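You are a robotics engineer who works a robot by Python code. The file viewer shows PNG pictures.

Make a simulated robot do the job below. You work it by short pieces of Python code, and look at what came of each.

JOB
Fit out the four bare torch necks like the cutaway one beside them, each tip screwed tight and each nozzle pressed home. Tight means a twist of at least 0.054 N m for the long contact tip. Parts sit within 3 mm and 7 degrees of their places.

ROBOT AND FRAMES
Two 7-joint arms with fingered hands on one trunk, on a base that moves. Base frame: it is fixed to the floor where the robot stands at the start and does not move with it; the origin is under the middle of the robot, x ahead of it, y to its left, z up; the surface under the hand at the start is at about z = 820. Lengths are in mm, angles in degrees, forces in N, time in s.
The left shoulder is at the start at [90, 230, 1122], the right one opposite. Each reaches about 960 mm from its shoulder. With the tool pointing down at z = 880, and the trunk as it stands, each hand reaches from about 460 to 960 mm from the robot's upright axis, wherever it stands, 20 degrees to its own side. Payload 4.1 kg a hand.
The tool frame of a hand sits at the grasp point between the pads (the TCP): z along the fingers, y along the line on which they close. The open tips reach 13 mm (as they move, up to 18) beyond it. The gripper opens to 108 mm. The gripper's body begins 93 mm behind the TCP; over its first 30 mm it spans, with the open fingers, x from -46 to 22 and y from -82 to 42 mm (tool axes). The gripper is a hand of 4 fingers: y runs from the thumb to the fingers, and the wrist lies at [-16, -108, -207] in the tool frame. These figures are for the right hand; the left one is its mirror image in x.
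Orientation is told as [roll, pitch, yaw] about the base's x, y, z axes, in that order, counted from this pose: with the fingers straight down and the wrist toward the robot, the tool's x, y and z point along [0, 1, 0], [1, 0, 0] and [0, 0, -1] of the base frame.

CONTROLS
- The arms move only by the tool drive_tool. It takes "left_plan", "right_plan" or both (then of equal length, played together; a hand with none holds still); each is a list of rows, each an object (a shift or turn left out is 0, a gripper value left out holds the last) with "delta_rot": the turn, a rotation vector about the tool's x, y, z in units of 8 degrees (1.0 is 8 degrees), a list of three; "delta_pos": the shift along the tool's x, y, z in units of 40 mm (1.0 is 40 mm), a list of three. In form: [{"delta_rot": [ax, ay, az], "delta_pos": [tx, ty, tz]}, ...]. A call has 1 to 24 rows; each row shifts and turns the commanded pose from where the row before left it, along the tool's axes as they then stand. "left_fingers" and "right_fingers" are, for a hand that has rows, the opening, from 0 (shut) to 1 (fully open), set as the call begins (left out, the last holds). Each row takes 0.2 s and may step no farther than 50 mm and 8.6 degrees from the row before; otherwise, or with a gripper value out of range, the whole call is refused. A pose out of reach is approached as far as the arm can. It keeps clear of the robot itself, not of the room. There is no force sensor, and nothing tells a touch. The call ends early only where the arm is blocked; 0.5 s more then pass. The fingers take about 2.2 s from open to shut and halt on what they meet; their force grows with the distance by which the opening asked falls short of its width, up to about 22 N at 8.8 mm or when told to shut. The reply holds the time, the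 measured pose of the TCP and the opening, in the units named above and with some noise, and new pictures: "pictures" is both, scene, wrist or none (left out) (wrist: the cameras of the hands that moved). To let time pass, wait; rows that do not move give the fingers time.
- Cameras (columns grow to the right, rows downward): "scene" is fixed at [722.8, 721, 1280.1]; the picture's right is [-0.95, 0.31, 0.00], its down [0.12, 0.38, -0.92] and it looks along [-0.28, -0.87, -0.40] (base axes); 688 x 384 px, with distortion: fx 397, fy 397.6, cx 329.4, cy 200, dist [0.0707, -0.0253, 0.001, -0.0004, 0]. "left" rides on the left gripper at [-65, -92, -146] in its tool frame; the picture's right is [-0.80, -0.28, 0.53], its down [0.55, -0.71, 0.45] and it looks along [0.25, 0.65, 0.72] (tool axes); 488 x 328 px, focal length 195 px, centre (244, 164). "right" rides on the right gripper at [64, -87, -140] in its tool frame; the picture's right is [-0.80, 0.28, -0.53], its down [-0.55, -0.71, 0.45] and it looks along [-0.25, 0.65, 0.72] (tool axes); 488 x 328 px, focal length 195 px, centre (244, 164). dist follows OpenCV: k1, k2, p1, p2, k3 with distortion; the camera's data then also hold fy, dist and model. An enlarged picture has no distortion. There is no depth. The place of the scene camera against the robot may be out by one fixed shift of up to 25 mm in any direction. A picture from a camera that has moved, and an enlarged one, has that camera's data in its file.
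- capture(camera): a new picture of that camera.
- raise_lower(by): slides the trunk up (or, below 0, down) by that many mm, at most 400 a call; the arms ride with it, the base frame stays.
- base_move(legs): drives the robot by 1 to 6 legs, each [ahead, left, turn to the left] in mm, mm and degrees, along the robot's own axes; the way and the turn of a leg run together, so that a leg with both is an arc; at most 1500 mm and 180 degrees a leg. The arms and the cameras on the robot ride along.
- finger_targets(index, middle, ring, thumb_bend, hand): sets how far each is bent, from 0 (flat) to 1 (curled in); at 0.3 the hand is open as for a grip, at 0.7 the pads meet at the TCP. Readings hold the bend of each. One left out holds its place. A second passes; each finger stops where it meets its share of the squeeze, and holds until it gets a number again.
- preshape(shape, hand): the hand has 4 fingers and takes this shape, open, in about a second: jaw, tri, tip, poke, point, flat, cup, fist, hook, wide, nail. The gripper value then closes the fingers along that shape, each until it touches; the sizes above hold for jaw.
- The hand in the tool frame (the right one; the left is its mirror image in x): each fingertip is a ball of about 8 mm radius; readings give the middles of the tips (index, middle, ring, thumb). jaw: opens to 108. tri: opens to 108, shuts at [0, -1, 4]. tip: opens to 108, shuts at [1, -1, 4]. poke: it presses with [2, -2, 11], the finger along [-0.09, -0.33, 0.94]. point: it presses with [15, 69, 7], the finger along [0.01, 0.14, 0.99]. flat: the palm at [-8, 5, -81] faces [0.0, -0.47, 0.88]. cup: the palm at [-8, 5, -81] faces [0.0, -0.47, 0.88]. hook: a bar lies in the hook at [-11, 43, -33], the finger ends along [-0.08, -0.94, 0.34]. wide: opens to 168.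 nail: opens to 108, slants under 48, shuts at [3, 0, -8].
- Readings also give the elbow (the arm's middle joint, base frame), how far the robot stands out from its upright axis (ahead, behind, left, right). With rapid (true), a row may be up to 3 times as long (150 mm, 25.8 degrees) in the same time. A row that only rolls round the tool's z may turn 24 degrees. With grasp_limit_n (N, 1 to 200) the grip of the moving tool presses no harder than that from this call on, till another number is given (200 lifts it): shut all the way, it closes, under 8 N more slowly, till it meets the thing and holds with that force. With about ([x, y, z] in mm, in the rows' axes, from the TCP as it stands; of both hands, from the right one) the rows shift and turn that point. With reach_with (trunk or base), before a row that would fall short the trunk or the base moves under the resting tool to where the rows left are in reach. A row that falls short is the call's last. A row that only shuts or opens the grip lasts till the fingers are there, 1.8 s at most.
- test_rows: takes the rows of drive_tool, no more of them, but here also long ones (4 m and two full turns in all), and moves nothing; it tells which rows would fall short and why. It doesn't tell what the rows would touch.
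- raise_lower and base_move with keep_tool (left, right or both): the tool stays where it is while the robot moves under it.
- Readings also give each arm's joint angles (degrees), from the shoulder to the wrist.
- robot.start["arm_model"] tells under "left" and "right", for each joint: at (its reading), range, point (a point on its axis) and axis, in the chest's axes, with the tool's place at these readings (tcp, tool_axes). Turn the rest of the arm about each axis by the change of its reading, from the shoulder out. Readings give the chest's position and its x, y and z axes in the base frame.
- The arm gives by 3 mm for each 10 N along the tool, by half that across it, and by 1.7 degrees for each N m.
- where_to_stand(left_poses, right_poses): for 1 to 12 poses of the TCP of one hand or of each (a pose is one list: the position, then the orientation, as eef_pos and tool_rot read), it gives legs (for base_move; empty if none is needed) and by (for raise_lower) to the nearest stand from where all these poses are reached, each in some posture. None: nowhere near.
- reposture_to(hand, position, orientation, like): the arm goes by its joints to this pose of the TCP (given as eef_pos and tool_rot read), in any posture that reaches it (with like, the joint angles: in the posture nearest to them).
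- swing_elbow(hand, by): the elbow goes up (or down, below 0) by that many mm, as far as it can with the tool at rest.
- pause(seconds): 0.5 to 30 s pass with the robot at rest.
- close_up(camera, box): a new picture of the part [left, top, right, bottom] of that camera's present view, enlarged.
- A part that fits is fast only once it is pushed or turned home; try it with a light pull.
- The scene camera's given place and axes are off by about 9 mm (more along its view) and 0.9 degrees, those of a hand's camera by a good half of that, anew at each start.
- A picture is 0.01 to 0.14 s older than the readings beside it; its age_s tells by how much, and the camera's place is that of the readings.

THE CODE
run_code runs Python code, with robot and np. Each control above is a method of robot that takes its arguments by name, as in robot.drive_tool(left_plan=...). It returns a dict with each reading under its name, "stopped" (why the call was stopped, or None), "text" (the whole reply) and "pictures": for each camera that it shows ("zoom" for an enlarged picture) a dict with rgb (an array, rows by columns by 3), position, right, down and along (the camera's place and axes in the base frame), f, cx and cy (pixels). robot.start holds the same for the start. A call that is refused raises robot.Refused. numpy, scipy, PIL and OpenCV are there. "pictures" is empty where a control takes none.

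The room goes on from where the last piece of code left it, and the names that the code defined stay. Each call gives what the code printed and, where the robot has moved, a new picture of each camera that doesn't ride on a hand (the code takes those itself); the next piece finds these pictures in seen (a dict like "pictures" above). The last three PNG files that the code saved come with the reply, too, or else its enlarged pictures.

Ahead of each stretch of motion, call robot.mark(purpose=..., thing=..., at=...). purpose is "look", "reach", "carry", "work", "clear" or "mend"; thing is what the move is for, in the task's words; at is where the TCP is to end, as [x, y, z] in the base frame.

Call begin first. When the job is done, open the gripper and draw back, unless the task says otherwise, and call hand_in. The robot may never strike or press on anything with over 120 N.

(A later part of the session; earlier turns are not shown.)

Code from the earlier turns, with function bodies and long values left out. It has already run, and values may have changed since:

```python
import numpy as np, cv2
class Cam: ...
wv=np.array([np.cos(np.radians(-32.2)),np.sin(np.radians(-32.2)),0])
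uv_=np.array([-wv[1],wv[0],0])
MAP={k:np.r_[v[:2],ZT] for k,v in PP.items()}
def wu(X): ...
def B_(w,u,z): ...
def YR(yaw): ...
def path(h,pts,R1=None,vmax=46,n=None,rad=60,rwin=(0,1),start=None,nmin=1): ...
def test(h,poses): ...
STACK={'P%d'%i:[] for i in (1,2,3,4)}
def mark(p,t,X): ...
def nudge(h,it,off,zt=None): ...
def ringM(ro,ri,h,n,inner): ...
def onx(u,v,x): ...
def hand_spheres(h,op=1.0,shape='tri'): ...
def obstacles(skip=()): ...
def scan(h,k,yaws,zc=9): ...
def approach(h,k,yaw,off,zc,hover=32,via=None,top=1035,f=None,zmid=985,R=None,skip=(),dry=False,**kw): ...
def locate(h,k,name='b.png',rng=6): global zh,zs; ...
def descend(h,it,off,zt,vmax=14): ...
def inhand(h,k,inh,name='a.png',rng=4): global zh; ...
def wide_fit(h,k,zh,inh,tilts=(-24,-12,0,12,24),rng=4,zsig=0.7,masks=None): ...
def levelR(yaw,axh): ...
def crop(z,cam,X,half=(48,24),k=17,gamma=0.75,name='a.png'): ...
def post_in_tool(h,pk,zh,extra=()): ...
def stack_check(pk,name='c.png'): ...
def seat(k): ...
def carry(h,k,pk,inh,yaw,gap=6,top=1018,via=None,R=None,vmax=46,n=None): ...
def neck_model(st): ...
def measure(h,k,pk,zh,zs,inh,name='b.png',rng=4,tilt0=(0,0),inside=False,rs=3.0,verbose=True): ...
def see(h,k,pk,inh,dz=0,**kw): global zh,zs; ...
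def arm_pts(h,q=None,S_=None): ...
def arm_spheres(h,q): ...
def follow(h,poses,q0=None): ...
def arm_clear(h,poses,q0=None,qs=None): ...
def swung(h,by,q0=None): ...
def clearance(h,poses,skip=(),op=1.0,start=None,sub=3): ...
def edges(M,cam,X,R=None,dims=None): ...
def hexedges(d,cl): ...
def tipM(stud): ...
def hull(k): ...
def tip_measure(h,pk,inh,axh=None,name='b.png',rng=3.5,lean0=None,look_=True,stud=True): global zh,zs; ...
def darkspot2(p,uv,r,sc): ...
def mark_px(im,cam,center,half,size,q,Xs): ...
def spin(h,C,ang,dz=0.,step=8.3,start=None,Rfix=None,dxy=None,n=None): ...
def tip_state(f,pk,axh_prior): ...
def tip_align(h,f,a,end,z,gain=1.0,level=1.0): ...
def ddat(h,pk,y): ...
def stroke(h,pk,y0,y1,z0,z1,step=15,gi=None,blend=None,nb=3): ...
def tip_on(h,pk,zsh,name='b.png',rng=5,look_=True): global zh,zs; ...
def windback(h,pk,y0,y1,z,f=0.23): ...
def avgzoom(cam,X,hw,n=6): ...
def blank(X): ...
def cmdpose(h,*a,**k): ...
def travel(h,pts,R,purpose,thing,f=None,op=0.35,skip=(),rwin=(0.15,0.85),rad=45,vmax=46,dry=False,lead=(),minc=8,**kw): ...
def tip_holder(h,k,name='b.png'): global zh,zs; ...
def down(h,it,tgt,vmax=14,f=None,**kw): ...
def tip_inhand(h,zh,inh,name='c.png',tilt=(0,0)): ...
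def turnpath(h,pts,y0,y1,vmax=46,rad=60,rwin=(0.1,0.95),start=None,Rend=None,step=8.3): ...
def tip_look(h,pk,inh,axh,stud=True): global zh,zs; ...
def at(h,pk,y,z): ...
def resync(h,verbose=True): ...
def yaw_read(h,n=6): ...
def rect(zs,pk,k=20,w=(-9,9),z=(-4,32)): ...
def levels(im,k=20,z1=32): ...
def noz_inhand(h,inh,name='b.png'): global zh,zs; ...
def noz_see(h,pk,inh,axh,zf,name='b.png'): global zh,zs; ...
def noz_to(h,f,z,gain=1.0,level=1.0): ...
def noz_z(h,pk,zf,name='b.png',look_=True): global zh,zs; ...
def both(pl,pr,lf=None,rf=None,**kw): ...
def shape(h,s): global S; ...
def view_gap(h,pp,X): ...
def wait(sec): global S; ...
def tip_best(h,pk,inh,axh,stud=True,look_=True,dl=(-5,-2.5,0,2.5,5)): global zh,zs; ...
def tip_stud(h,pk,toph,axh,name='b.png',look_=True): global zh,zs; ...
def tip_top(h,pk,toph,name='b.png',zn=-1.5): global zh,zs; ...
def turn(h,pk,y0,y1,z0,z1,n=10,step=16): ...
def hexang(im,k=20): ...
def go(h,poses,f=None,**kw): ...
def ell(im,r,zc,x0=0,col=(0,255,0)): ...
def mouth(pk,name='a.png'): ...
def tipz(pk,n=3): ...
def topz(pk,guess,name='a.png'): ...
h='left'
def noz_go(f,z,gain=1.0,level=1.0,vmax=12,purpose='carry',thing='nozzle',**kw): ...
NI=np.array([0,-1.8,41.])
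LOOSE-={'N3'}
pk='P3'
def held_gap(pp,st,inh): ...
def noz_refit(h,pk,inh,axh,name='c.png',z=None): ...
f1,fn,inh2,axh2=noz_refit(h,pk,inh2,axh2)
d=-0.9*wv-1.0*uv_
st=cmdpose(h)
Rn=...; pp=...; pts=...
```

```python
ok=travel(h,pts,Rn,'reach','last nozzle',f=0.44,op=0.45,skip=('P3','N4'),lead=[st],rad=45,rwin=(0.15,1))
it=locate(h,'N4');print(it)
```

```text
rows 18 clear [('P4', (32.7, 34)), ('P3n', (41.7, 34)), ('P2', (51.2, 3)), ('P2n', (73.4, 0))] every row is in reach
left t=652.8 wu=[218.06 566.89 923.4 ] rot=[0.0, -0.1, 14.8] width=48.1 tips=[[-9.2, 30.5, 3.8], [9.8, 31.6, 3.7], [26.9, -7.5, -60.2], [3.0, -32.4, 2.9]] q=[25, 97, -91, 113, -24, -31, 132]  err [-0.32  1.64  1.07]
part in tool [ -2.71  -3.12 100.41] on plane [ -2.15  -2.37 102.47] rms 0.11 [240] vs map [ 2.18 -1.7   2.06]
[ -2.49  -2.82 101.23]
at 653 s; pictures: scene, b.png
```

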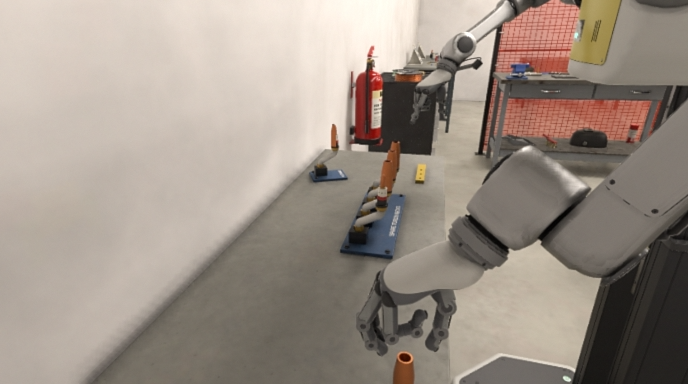

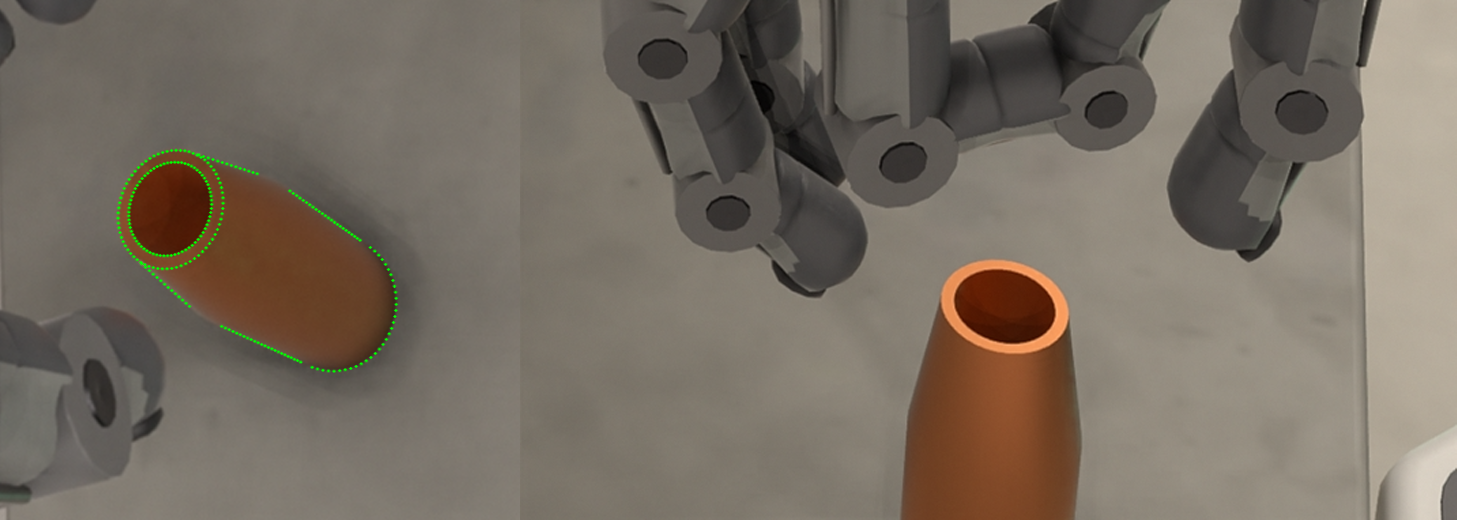

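```python
tg_=np.array([-0.9,-1.5,41.3])
Pc,Rc=cmdpose(h);tg=Pc+Rc@(it-tg_)
mark('reach','last nozzle',tg)
down(h,it,tg_,vmax=18,f=0.42)
it=locate(h,'N4');print(it)
```

```text
left t=654.3 wu=[219.29 564.   865.9 ] rot=[0.0, 0.0, 14.8] width=46.4 tips=[[-9.2, 30.1, 4.0], [10.2, 29.9, 3.9], [27.8, -7.9, -60.2], [2.7, -30.4, 2.9]] q=[21, 89, -89, 105, -28, -31, 135]  err [1.78 0.63 3.5 ]
part in tool [-0.22 -3.43 41.66] on plane [ 0.19 -2.9  42.77] rms 0.12 [223] vs map [ 0.54 -2.7   1.11]
[-0.05 -3.22 42.1 ]
at 654 s; pictures: scene, b.png
```

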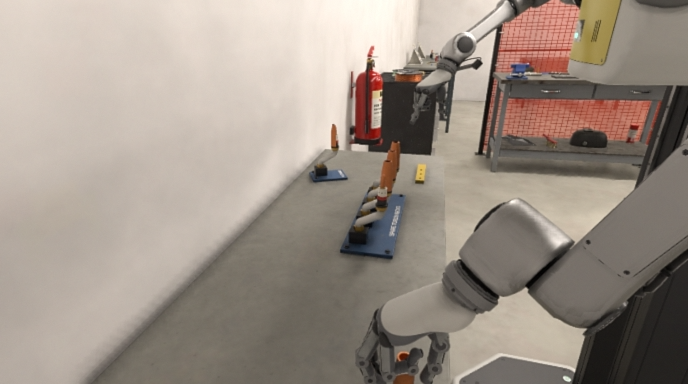

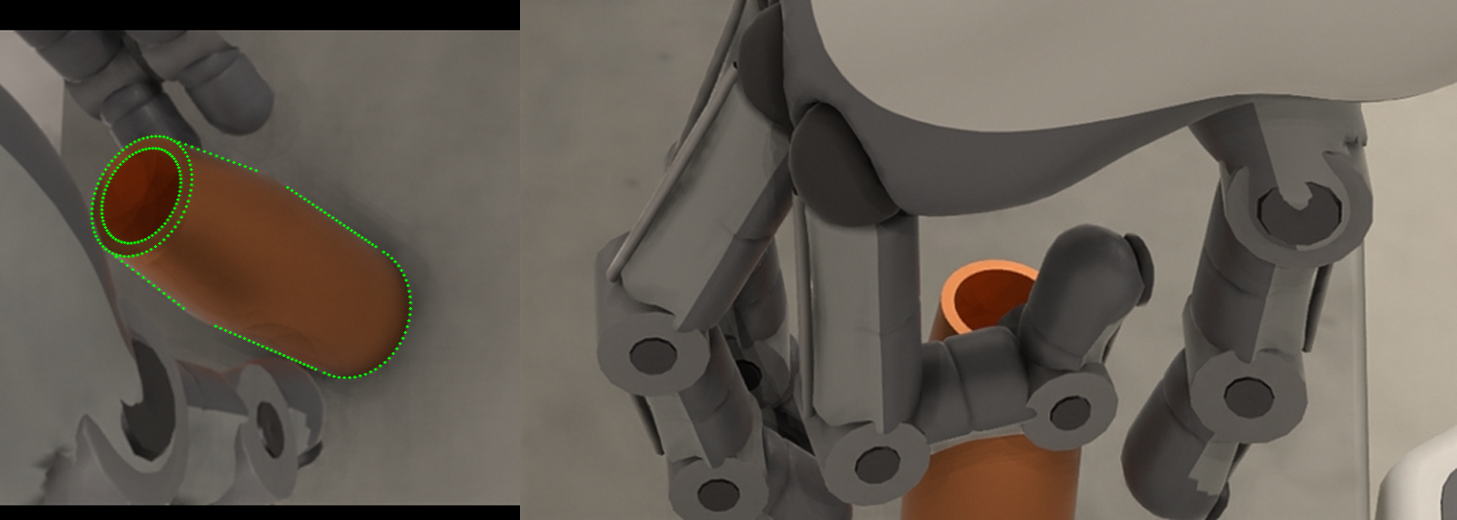

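```python
st=cmdpose(h)
go(h,[st],f=0,grasp_limit_n=8)
mark('carry','last nozzle',st[0]+[0,0,30])
go(h,[(st[0]+[0,0,z],st[1]) for z in (5,16,30)])
LOOSE-={'N4'}
try: inh,axh=noz_inhand(h,np.array([0.2,-3.5,41.5]))
except Exception as e: print('fit failed',e)
```

```text
left t=656.0 wu=[219.  563.7 866.3] rot=[0.1, 0.0, 14.8] width=21.5 tips=[[-10.3, 17.0, 4.4], [9.1, 14.7, 3.7], [26.8, -7.4, -61.9], [0.9, -20.8, 3.5]] q=[21, 89, -89, 105, -28, -31, 135]  err [1.49 0.33 3.9 ]
left t=657.1 wu=[218.67 563.85 894.2 ] rot=[0.1, 0.0, 14.8] width=18.7 tips=[[-8.0, 16.0, 3.4], [9.1, 16.3, 4.7], [27.1, -4.9, -70.0], [0.9, -20.8, 3.5]] q=[24, 93, -92, 109, -26, -32, 134]  err [1.16 0.48 1.8 ]
 in hand [-0.49 -4.22 42.66] lean in hand [0.53 1.46] lean (w,u) [1.19 0.93] scene [ 0.96 -0.12] [197] [118] 0.09 0.11
at 657 s; pictures: scene, b.png
```

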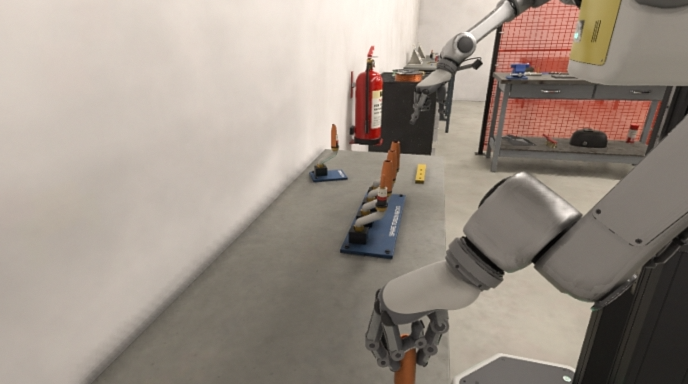

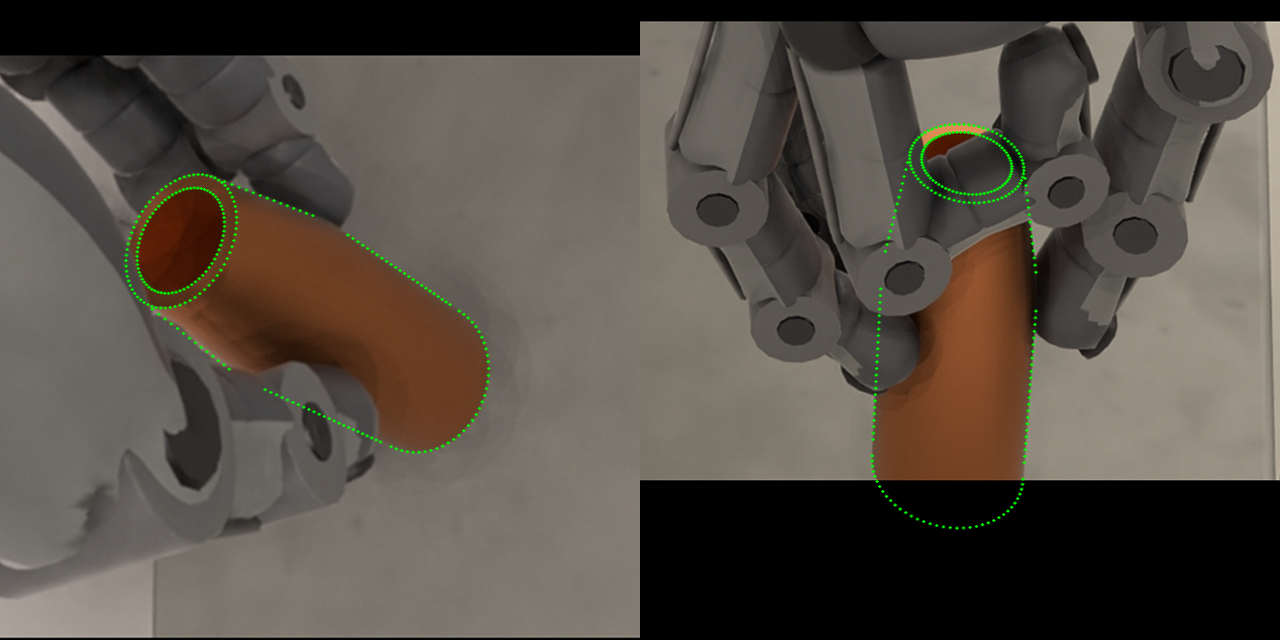

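```python
pk='P4';st=cmdpose(h)
for yaw in (-20,-35):
    Rl=levelR(yaw,axh);hv=MAP[pk]+[0,0,38]-Rl@inh
    pts=[B_(245,535,965),B_(335,270,1060),hv+[0,0,16],hv]
    pp=path(h,pts,Rl,rad=50,start=st);dn=[(hv+[0,0,-z],Rl) for z in (30,60,90)]
    print(yaw,len(pp),np.round(np.max(follow(h,pp+dn),0)),test(h,pp+dn).split('\n')[0],clearance(h,pp+dn,skip=(pk,),op=0.42,start=st),view_gap(h,pp,MAP[pk]+[0,0,60]),view_gap(h,pp+dn,MAP[pk]),held_gap(pp,st,inh))
```

```text
-20 14 [ 66.  98. -93. 141.  19. -31. 132.] every row is in reach [('P4n', (31.0, 34)), ('P3', (50.8, 7)), ('P3n', (68.0, 0)), ('P2', (136.4, 7)), ('arm:P4', (144.7, 0))] (132.0, array([ 65.,  60., -97., 140.,  17., -70.,  93.])) (110.0, array([  56.,   55., -100.,  129.,    6.,  -65.,   94.])) {'P1': np.float64(242.4), 'P2': np.float64(152.3), 'P3': np.float64(62.2), 'P4': np.float64(8.5)}
-35 14 [ 69.  98. -93. 139.  19. -30. 132.] every row is in reach [('P4n', (31.0, 34)), ('P3', (40.5, 7)), ('P3n', (63.6, 0)), ('P2', (127.2, 7)), ('arm:P4', (144.3, 0))] (148.0, array([  68.,   64., -100.,  138.,   17.,  -54.,   81.])) (115.0, array([  57.,   58., -101.,  128.,    6.,  -51.,   82.])) {'P1': np.float64(242.4), 'P2': np.float64(152.3), 'P3': np.float64(62.2), 'P4': np.float64(8.5)}
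at 657 s; pictures: scene
```

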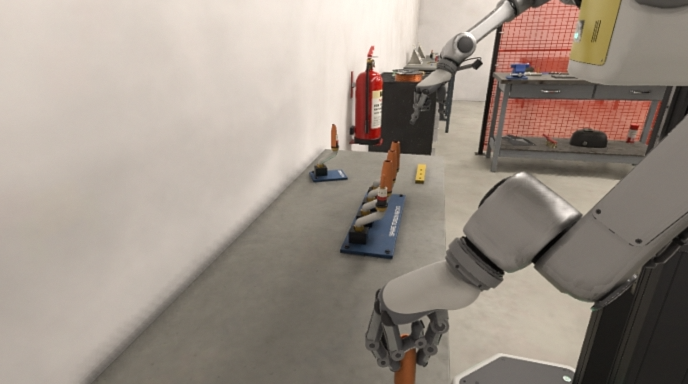

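```python
Rl=levelR(-30,axh);hv=MAP[pk]+[0,0,38]-Rl@inh
pts=[B_(245,535,965),B_(335,270,1060),hv+[0,0,14],hv]
ok=travel(h,pts,Rl,'carry','last nozzle',op=0.2,skip=(pk,),rad=50)
f=noz_see(h,pk,inh,axh,37)
```

```text
rows 14 clear [('P3', (65.2, 0)), ('P4n', (120.4, 34)), ('P3n', (135.5, 0)), ('P2', (146.0, 3))] every row is in reach
left t=661.2 wu=[ 307.41  154.59 1055.  ] rot=[0.6, -1.8, -30.0] width=18.9 tips=[[-8.0, 16.0, 3.4], [9.6, 14.1, 3.9], [27.3, -4.0, -70.9], [0.9, -20.8, 3.5]] q=[66, 63, -98, 140, 16, -60, 85]  err [-0.11  0.8   2.43]
 foot-neck [ 0.4   0.11 38.39] lean [-0.57 -0.64] hand [-1.16 -0.71] scene [-0.41 -1.45] rms 0.1 0.14 [199] [77] 
 in hand [ 0.32 -4.05 42.79] gap 0.96 single [ 1.51  0.14 38.44] neck [-0.66 -0.43  0.57] 0.25 [236]
at 661 s; pictures: scene, b.png
```

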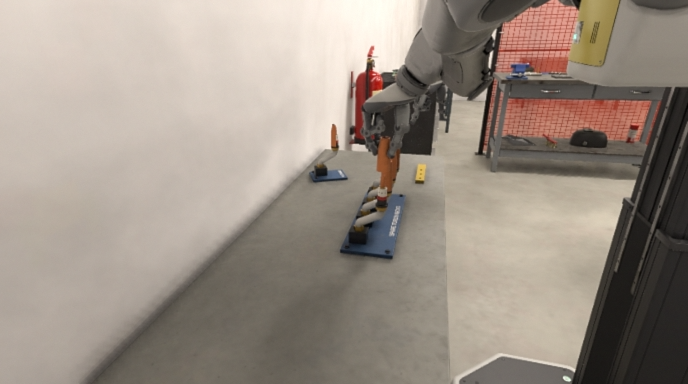

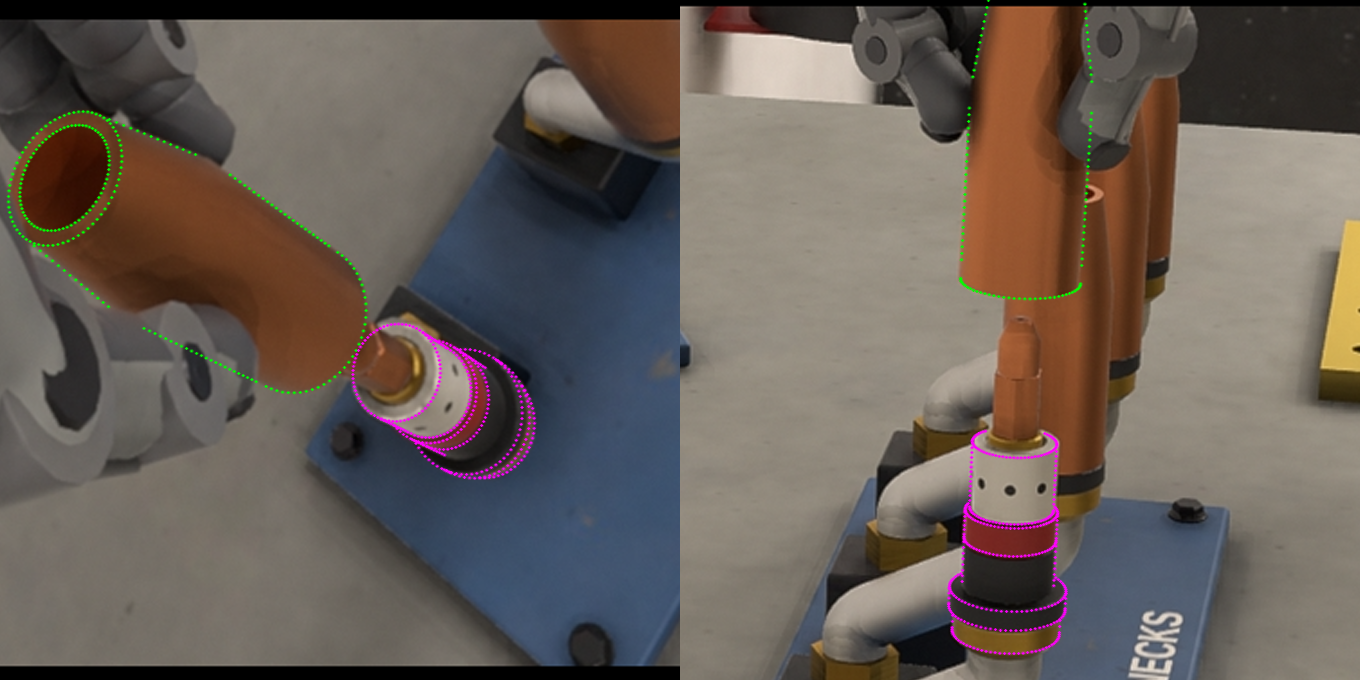

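```python
g=dict(f);g['off']=f['off']+wv*0.6
noz_go(g,2.5,level=0.8,thing='last nozzle')
f=noz_see(h,pk,f['inh'],f['axh'],2.0)
```

```text
left t=662.7 wu=[ 306.62  153.02 1015.2 ] rot=[0.0, -1.5, -29.8] width=18.9 tips=[[-8.0, 16.0, 3.4], [9.6, 14.1, 3.9], [27.3, -4.0, -70.9], [0.9, -20.8, 3.5]] q=[61, 61, -98, 135, 12, -58, 85]  err [-0.24 -1.04 -1.49]
 foot-neck [ 0.87 -0.53  0.19] lean [-0.48 -0.58] hand [-0.64 -0.6 ] scene [-0.36 -1.34] rms 0.11 0.19 [198] [212] 
 in hand [ 0.39 -4.32 42.57] gap 0.37 single [ 1.28 -0.54  0.36] neck [0.33 0.53 1.87] 0.22 [205]
at 663 s; pictures: scene, b.png
```

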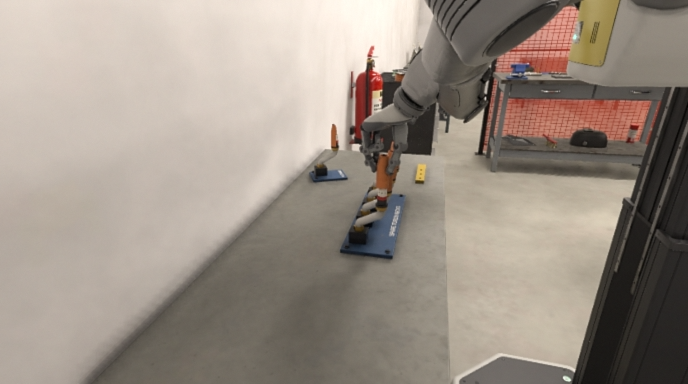

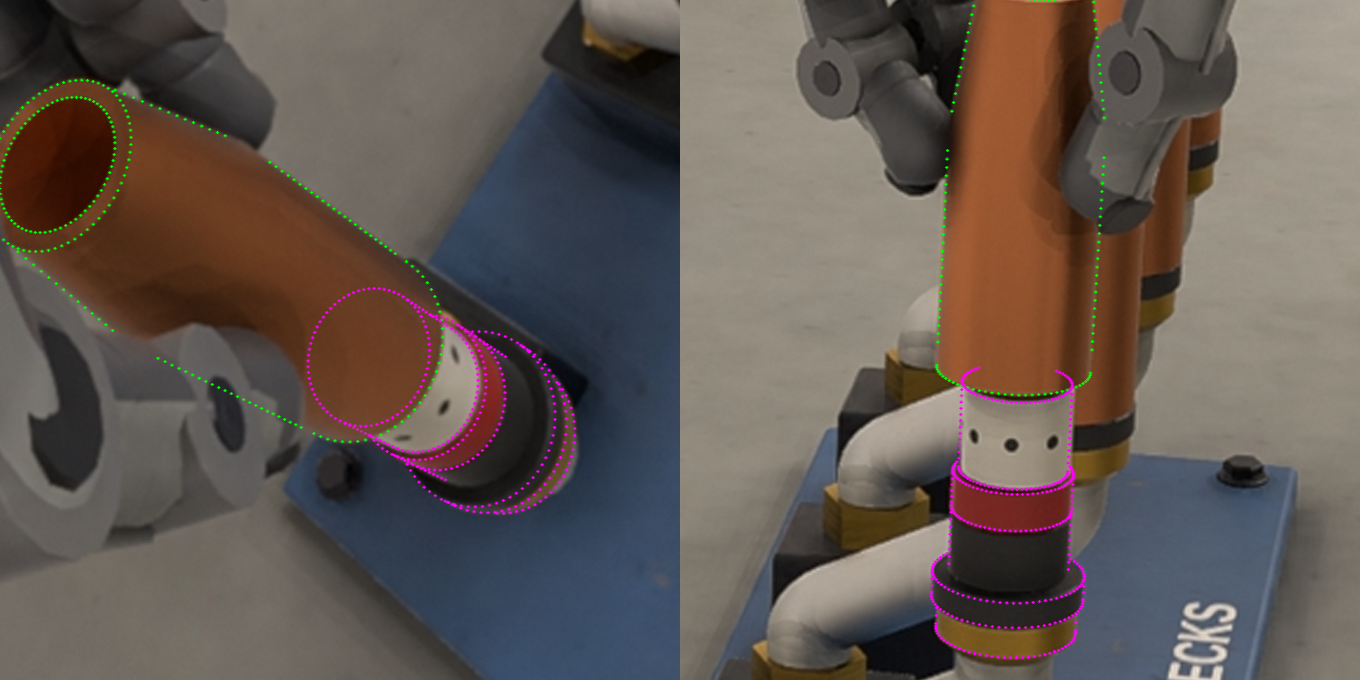

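```python
st=cmdpose(h);t=noz_to(h,f,0,0.7,0.7);d=np.r_[(t[0]-st[0])[:2],0];print(wu(d))
pp=[(st[0]+d+[0,0,-z],t[1]) for z in (0.5,3.5,8.5,14,17.5)]
mark('carry','last nozzle',pp[-1][0]);go(h,pp)
f=noz_see(h,pk,f['inh'],f['axh'],-16.5)
```

```text
[-0.36  0.67  0.  ]
left t=664.2 wu=[306.24 156.81 999.3 ] rot=[-0.4, -1.1, -29.9] width=19.8 tips=[[-9.5, 16.3, 3.8], [9.6, 14.1, 3.9], [27.3, -4.0, -70.9], [0.9, -20.8, 3.5]] q=[59, 60, -99, 133, 10, -57, 85]  err [-0.25  2.07  0.11]
 foot-neck [ -1.24   0.92 -17.39] lean [0.26 0.18] hand [0.26 0.18] scene [ 0.36 -0.68] rms 0.11 0.18 [196] [209] 
 in hand [-0.4  -4.48 42.36] gap 0.02 single [ -1.21   0.91 -17.19] neck [ 1.82 -0.07  2.4 ] 0.16 [111]
at 664 s; pictures: scene, b.png
```

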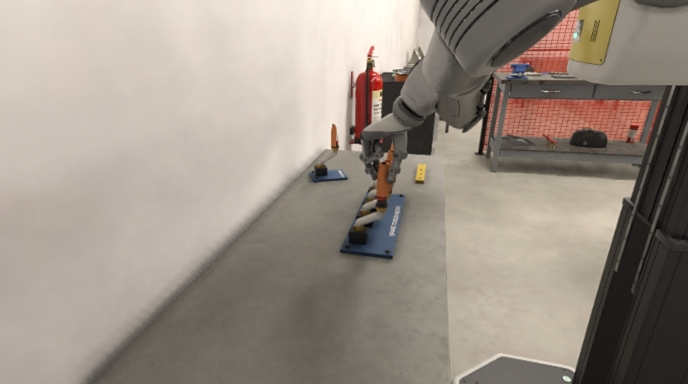

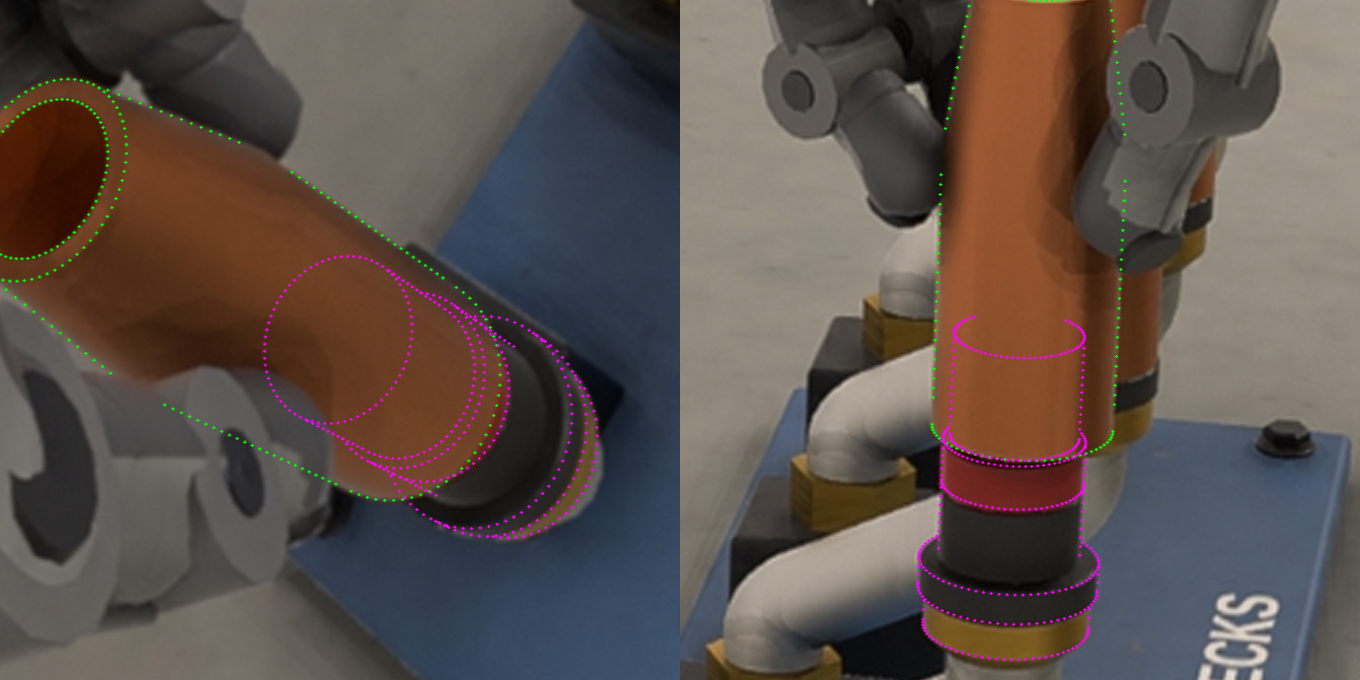

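```python
t=noz_to(h,f,-18.0,0.7,0.0);mark('carry','last nozzle',t[0]);go(h,[t])
f=noz_see(h,pk,f['inh'],f['axh'],-18)
f1,fn,inh2,axh2=noz_refit(h,pk,f['inh'],f['axh'])
```

```text
left t=664.9 wu=[307.98 155.18 998.7 ] rot=[-0.3, -1.0, -29.9] width=19.9 tips=[[-9.5, 16.3, 3.8], [9.6, 14.1, 3.9], [27.3, -4.0, -70.9], [0.9, -20.8, 3.5]] q=[59, 60, -99, 133, 10, -57, 85]  err [0.61 1.09 0.12]
 foot-neck [  0.48   0.26 -17.35] lean [0.36 0.01] hand [0.27 0.  ] scene [ 0.47 -0.83] rms 0.12 0.21 [196] [215] 
 in hand [-0.36 -4.58 42.28] gap 0.14 single [  0.69   0.25 -17.25] neck [1.13 1.41 1.25] 0.18 [124]
 hand view: foot-neck [  1.02   0.23 -17.99] lean [ 0.27 -0.  ] in hand [-0.36 -4.58 42.27] [200] 0.12 [130] 0.18
at 665 s; pictures: scene, b.png, c.png
```

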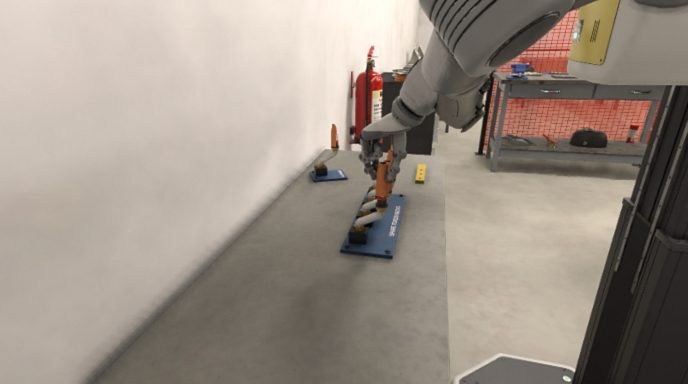

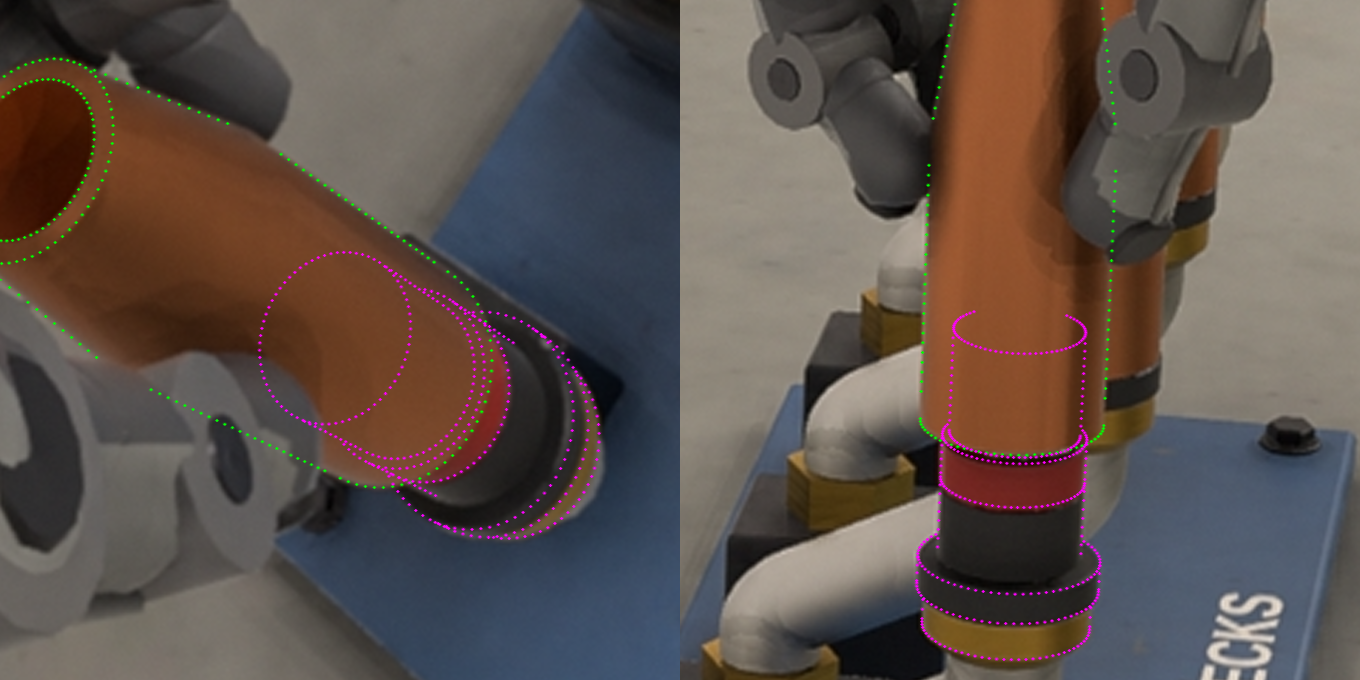

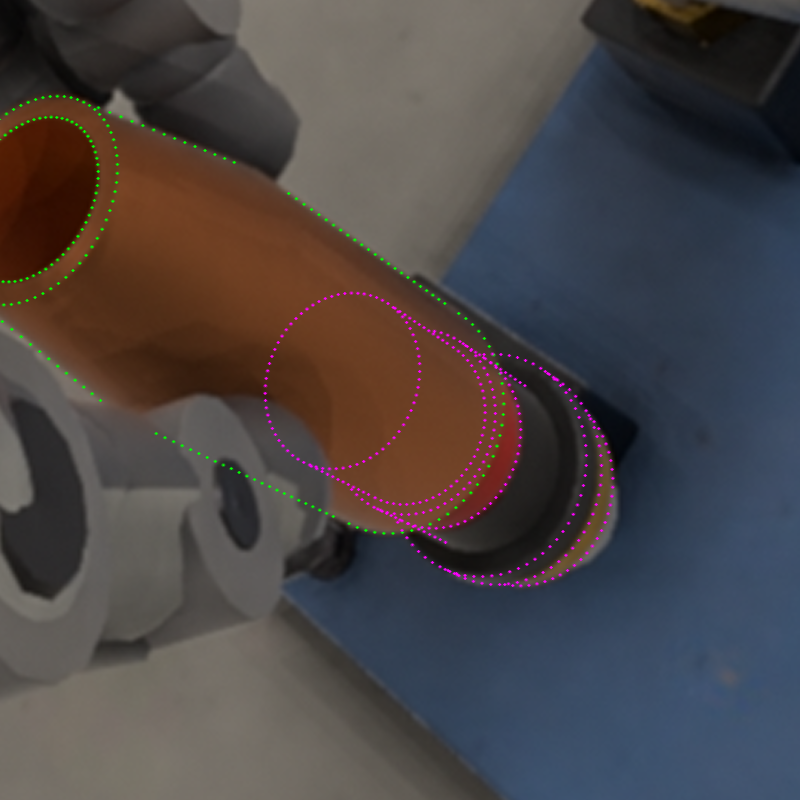

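```python
st=cmdpose(h);d=-0.2*wv-0.1*uv_
pp=[(st[0]+d+[0,0,-z],st[1]) for z in (2,5,8.5,11.5)]
mark('carry','last nozzle',pp[-1][0]);go(h,pp)
print(noz_z(h,pk,-28))
f1,fn,inh2,axh2=noz_refit(h,pk,inh2,axh2)
```

```text
left t=666.2 wu=[308.29 155.62 990.  ] rot=[-0.3, -1.1, -29.9] width=19.9 tips=[[-8.6, 16.2, 3.6], [9.6, 14.1, 3.9], [27.3, -4.0, -70.9], [0.9, -20.8, 3.5]] q=[58, 59, -99, 132, 9, -56, 85]  err [1.13 1.62 2.92]
 foot-neck [ -0.22   0.   -24.81] lean w 0.03 [212] 0.17
-24.80783043615827
 hand view: foot-neck [  0.07  -0.89 -25.91] lean [0.11 1.51] in hand [-1.39 -4.26 41.31] [188] 0.13 [85] 0.16
at 666 s; pictures: scene, b.png, c.png
```

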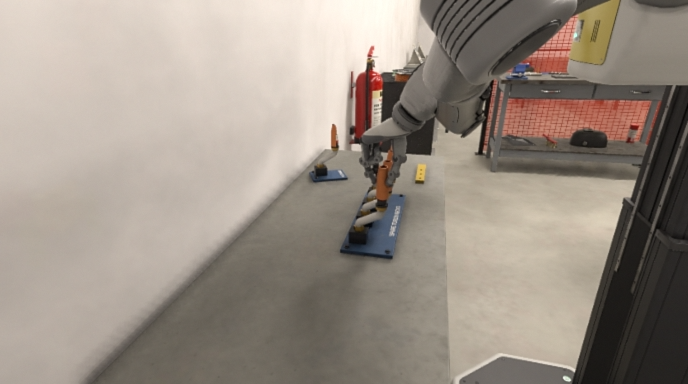

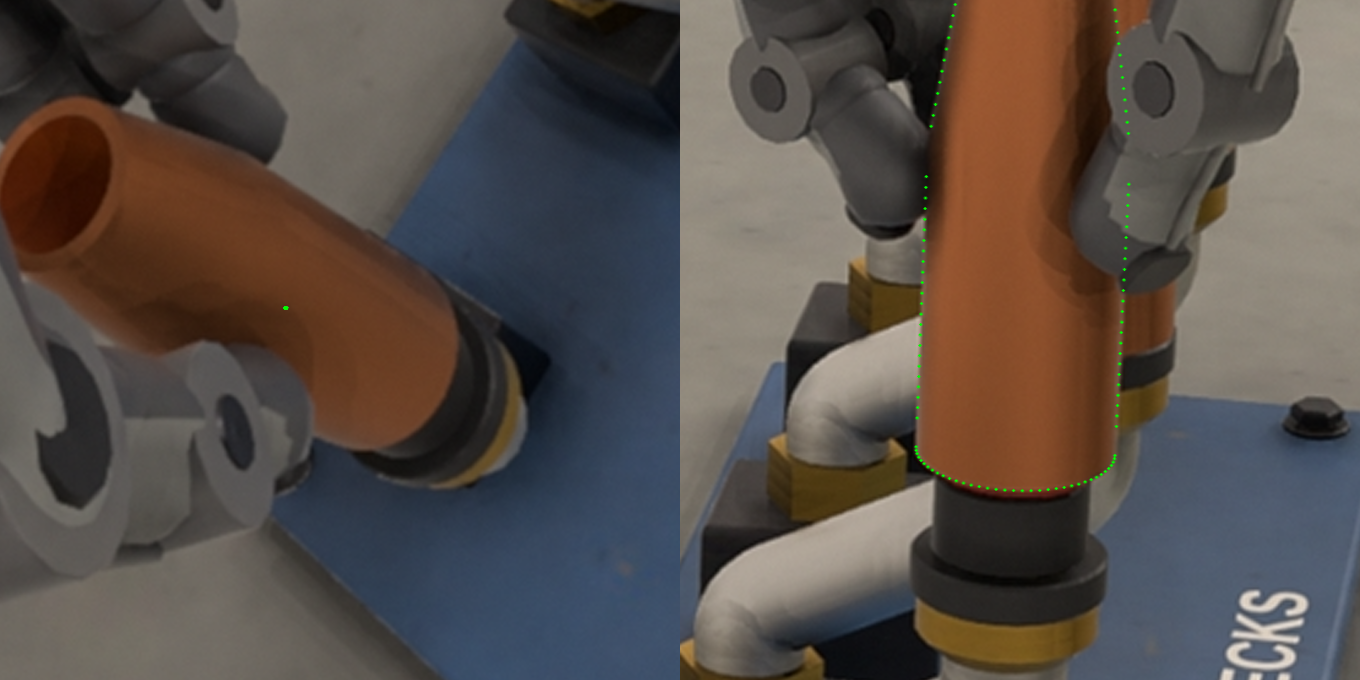

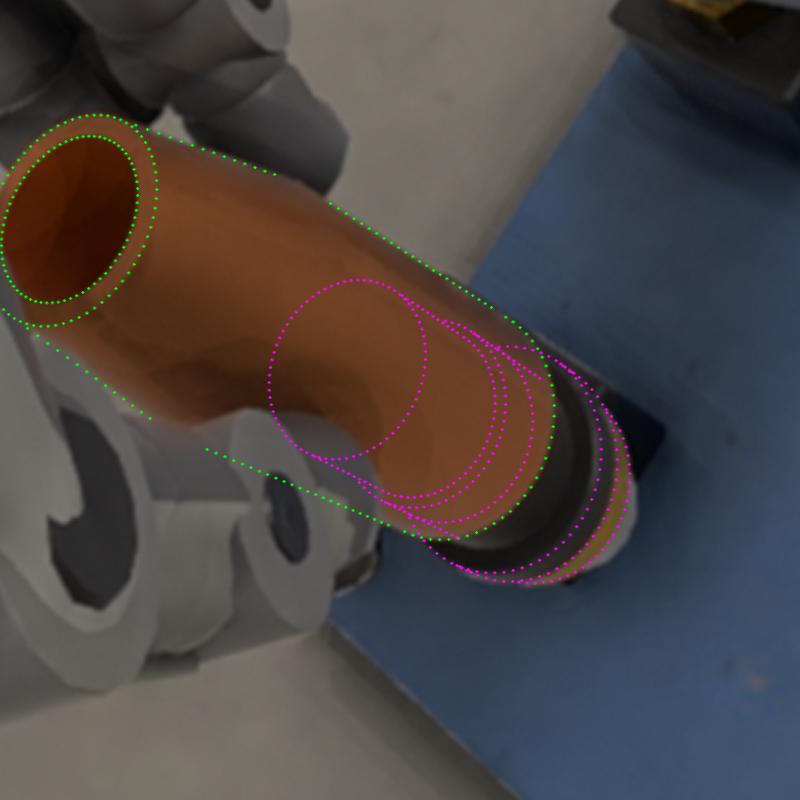

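```python
Pc,Rc=cmdpose(h)
ax=np.array([0,0,1.])+np.radians(0.1)*wv+np.radians(1.5)*uv_;ax/=np.linalg.norm(ax)
g=dict(inh=inh2,ax=ax,off=-0.1*wv-0.8*uv_+[0,0,-25.])
t=noz_to(h,g,-25,0.4,0.8);print(wu(t[0]-Pc))
pp=[(t[0]+[0,0,0.5],t[1]),(t[0]+[0,0,0],t[1])]+[(t[0]+0.04*z*wv+[0,0,-z],t[1]) for z in (2,4.5,7,9.5,12)]
mark('work','press the last nozzle home',pp[-1][0]);go(h,pp,f=0,grasp_limit_n=16)
print(noz_z(h,pk,-33))
f1,fn,inh2,axh2=noz_refit(h,pk,inh2,cmdpose(h)[1].T@np.array([0,0,1.]))
```

```text
[-0.02 -0.55 -0.01]
left t=668.1 wu=[308.45 154.06 980.7 ] rot=[0.7, -1.0, -30.0] width=19.0 tips=[[-9.1, 12.9, 3.7], [9.7, 12.9, 3.2], [27.3, -4.0, -70.9], [1.0, -18.8, 3.4]] q=[57, 58, -99, 130, 8, -57, 84]  err [0.82 0.61 5.63]
 foot-neck [ -0.18   0.   -32.9 ] lean w 1.4 [218] 0.25
-32.900093458775814
 hand view: foot-neck [  0.98   0.06 -35.48] lean [ 0.63 -2.54] in hand [ 0.38 -5.82 40.75] [129] 0.16 [87] 0.17
at 668 s; pictures: scene, b.png, c.png
```

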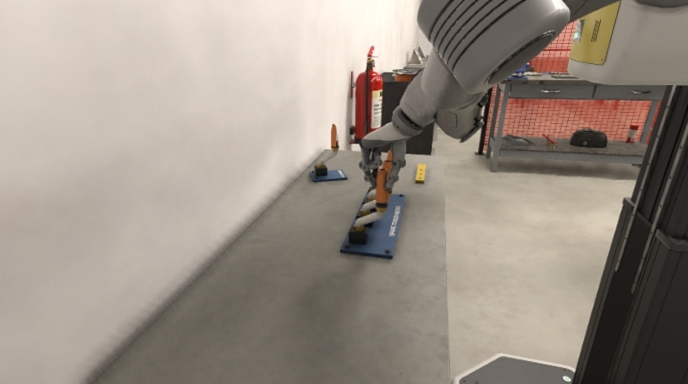

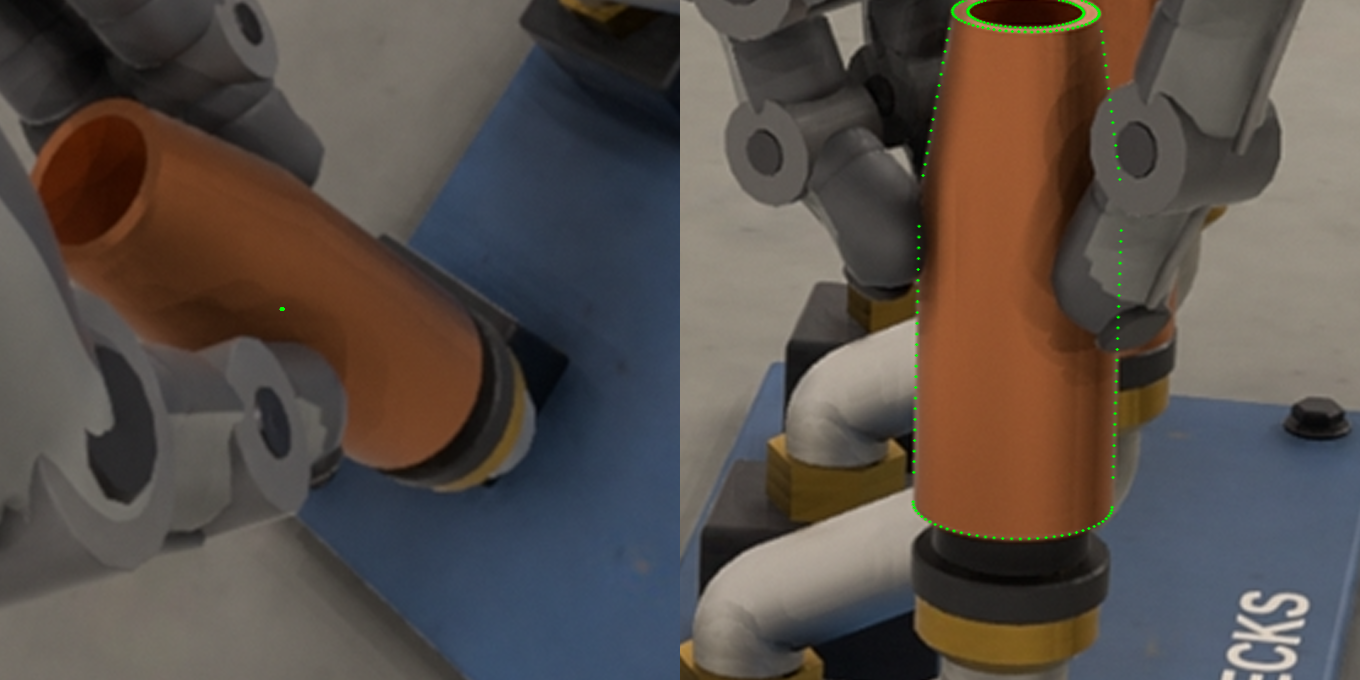

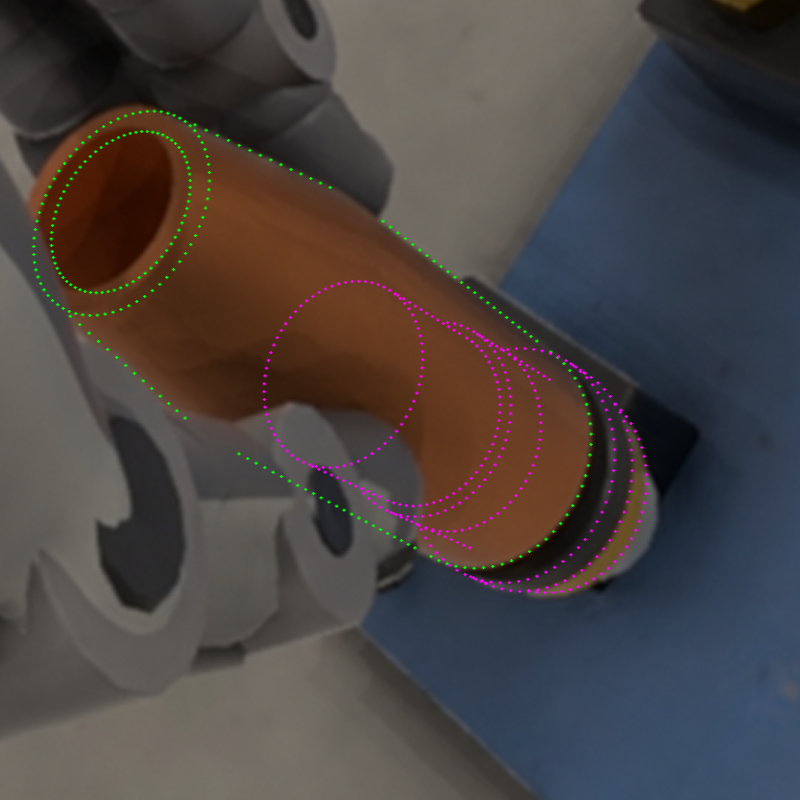

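```python
st=cmdpose(h);d=1.0*uv_-0.7*wv
pp=[st]+[(st[0]+d*min(1,z/2)+[0,0,-z],st[1]) for z in (1,3,5.2,7.4,9.7)]
mark('work','press the last nozzle home',pp[-1][0]);go(h,pp,f=0,grasp_limit_n=200)
print(noz_z(h,pk,-39))
```

```text
left t=669.8 wu=[308.07 154.65 973.1 ] rot=[0.7, -1.1, -30.0] width=16.3 tips=[[-8.8, 12.9, 3.0], [9.5, 12.3, 3.6], [27.3, -4.0, -70.9], [0.1, -16.9, 2.7]] q=[57, 58, -100, 130, 7, -56, 85]  err [1.15 0.2  7.73]
 foot-neck [ -0.26   0.   -38.45] lean w 2.04 [192] 0.27
-38.453186168622665
at 670 s; pictures: scene, b.png
```

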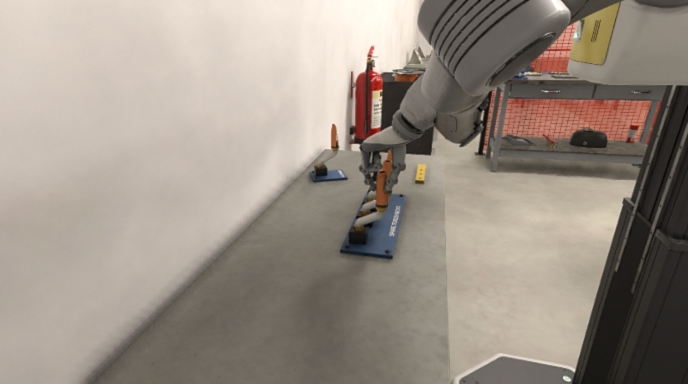

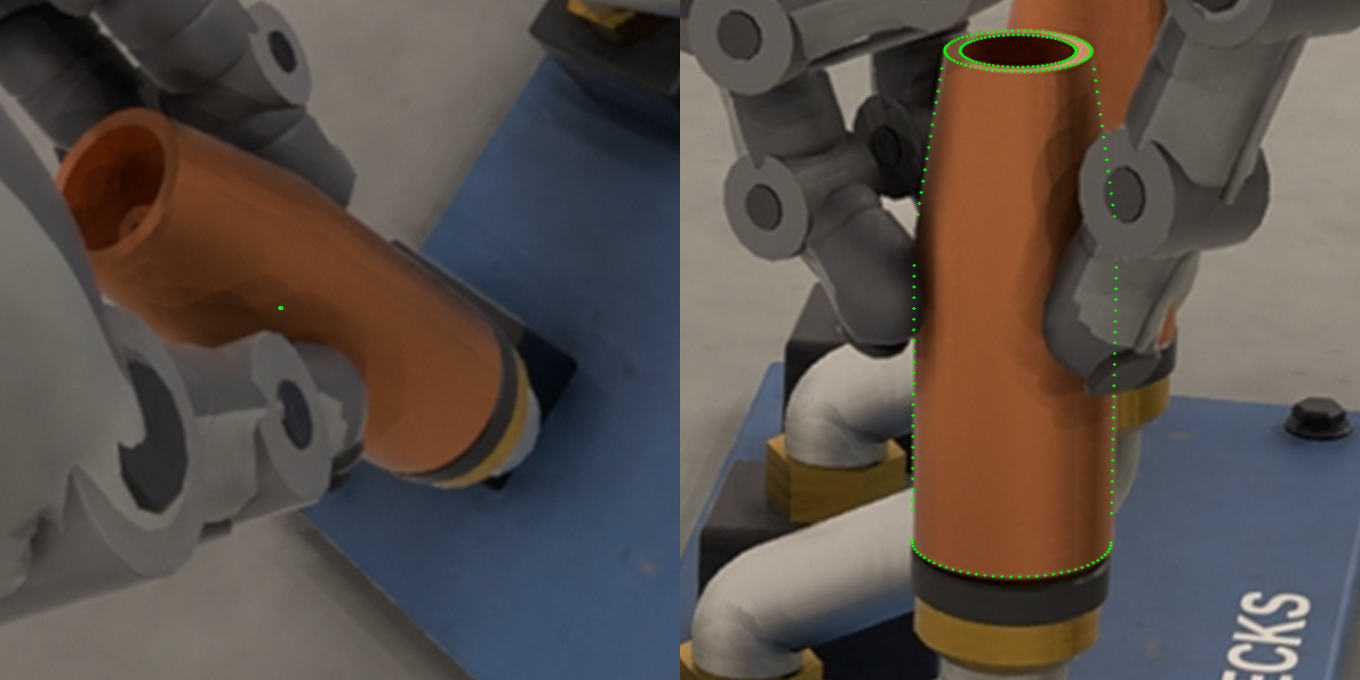

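```python
st=cmdpose(h);d=-1.4*wv+0.3*uv_
pp=[(st[0]+d*min(1,z/1.5)+[0,0,-z],st[1]) for z in (0.8,2.2,4.0)]
mark('work','press the last nozzle home',pp[-1][0]);go(h,pp)
print(noz_z(h,pk,-39.5))
```

```text
left t=671.1 wu=[307.18 154.56 970.7 ] rot=[0.8, -1.4, -29.9] width=15.6 tips=[[-8.8, 12.9, 3.0], [9.5, 12.3, 3.6], [27.3, -4.0, -70.9], [0.1, -16.9, 2.7]] q=[56, 58, -100, 129, 6, -56, 85]  err [ 1.66 -0.19  9.33]
 foot-neck [ -0.28   0.   -39.24] lean w 1.62 [213] 0.23
-39.24029083513392
at 671 s; pictures: scene, b.png
```

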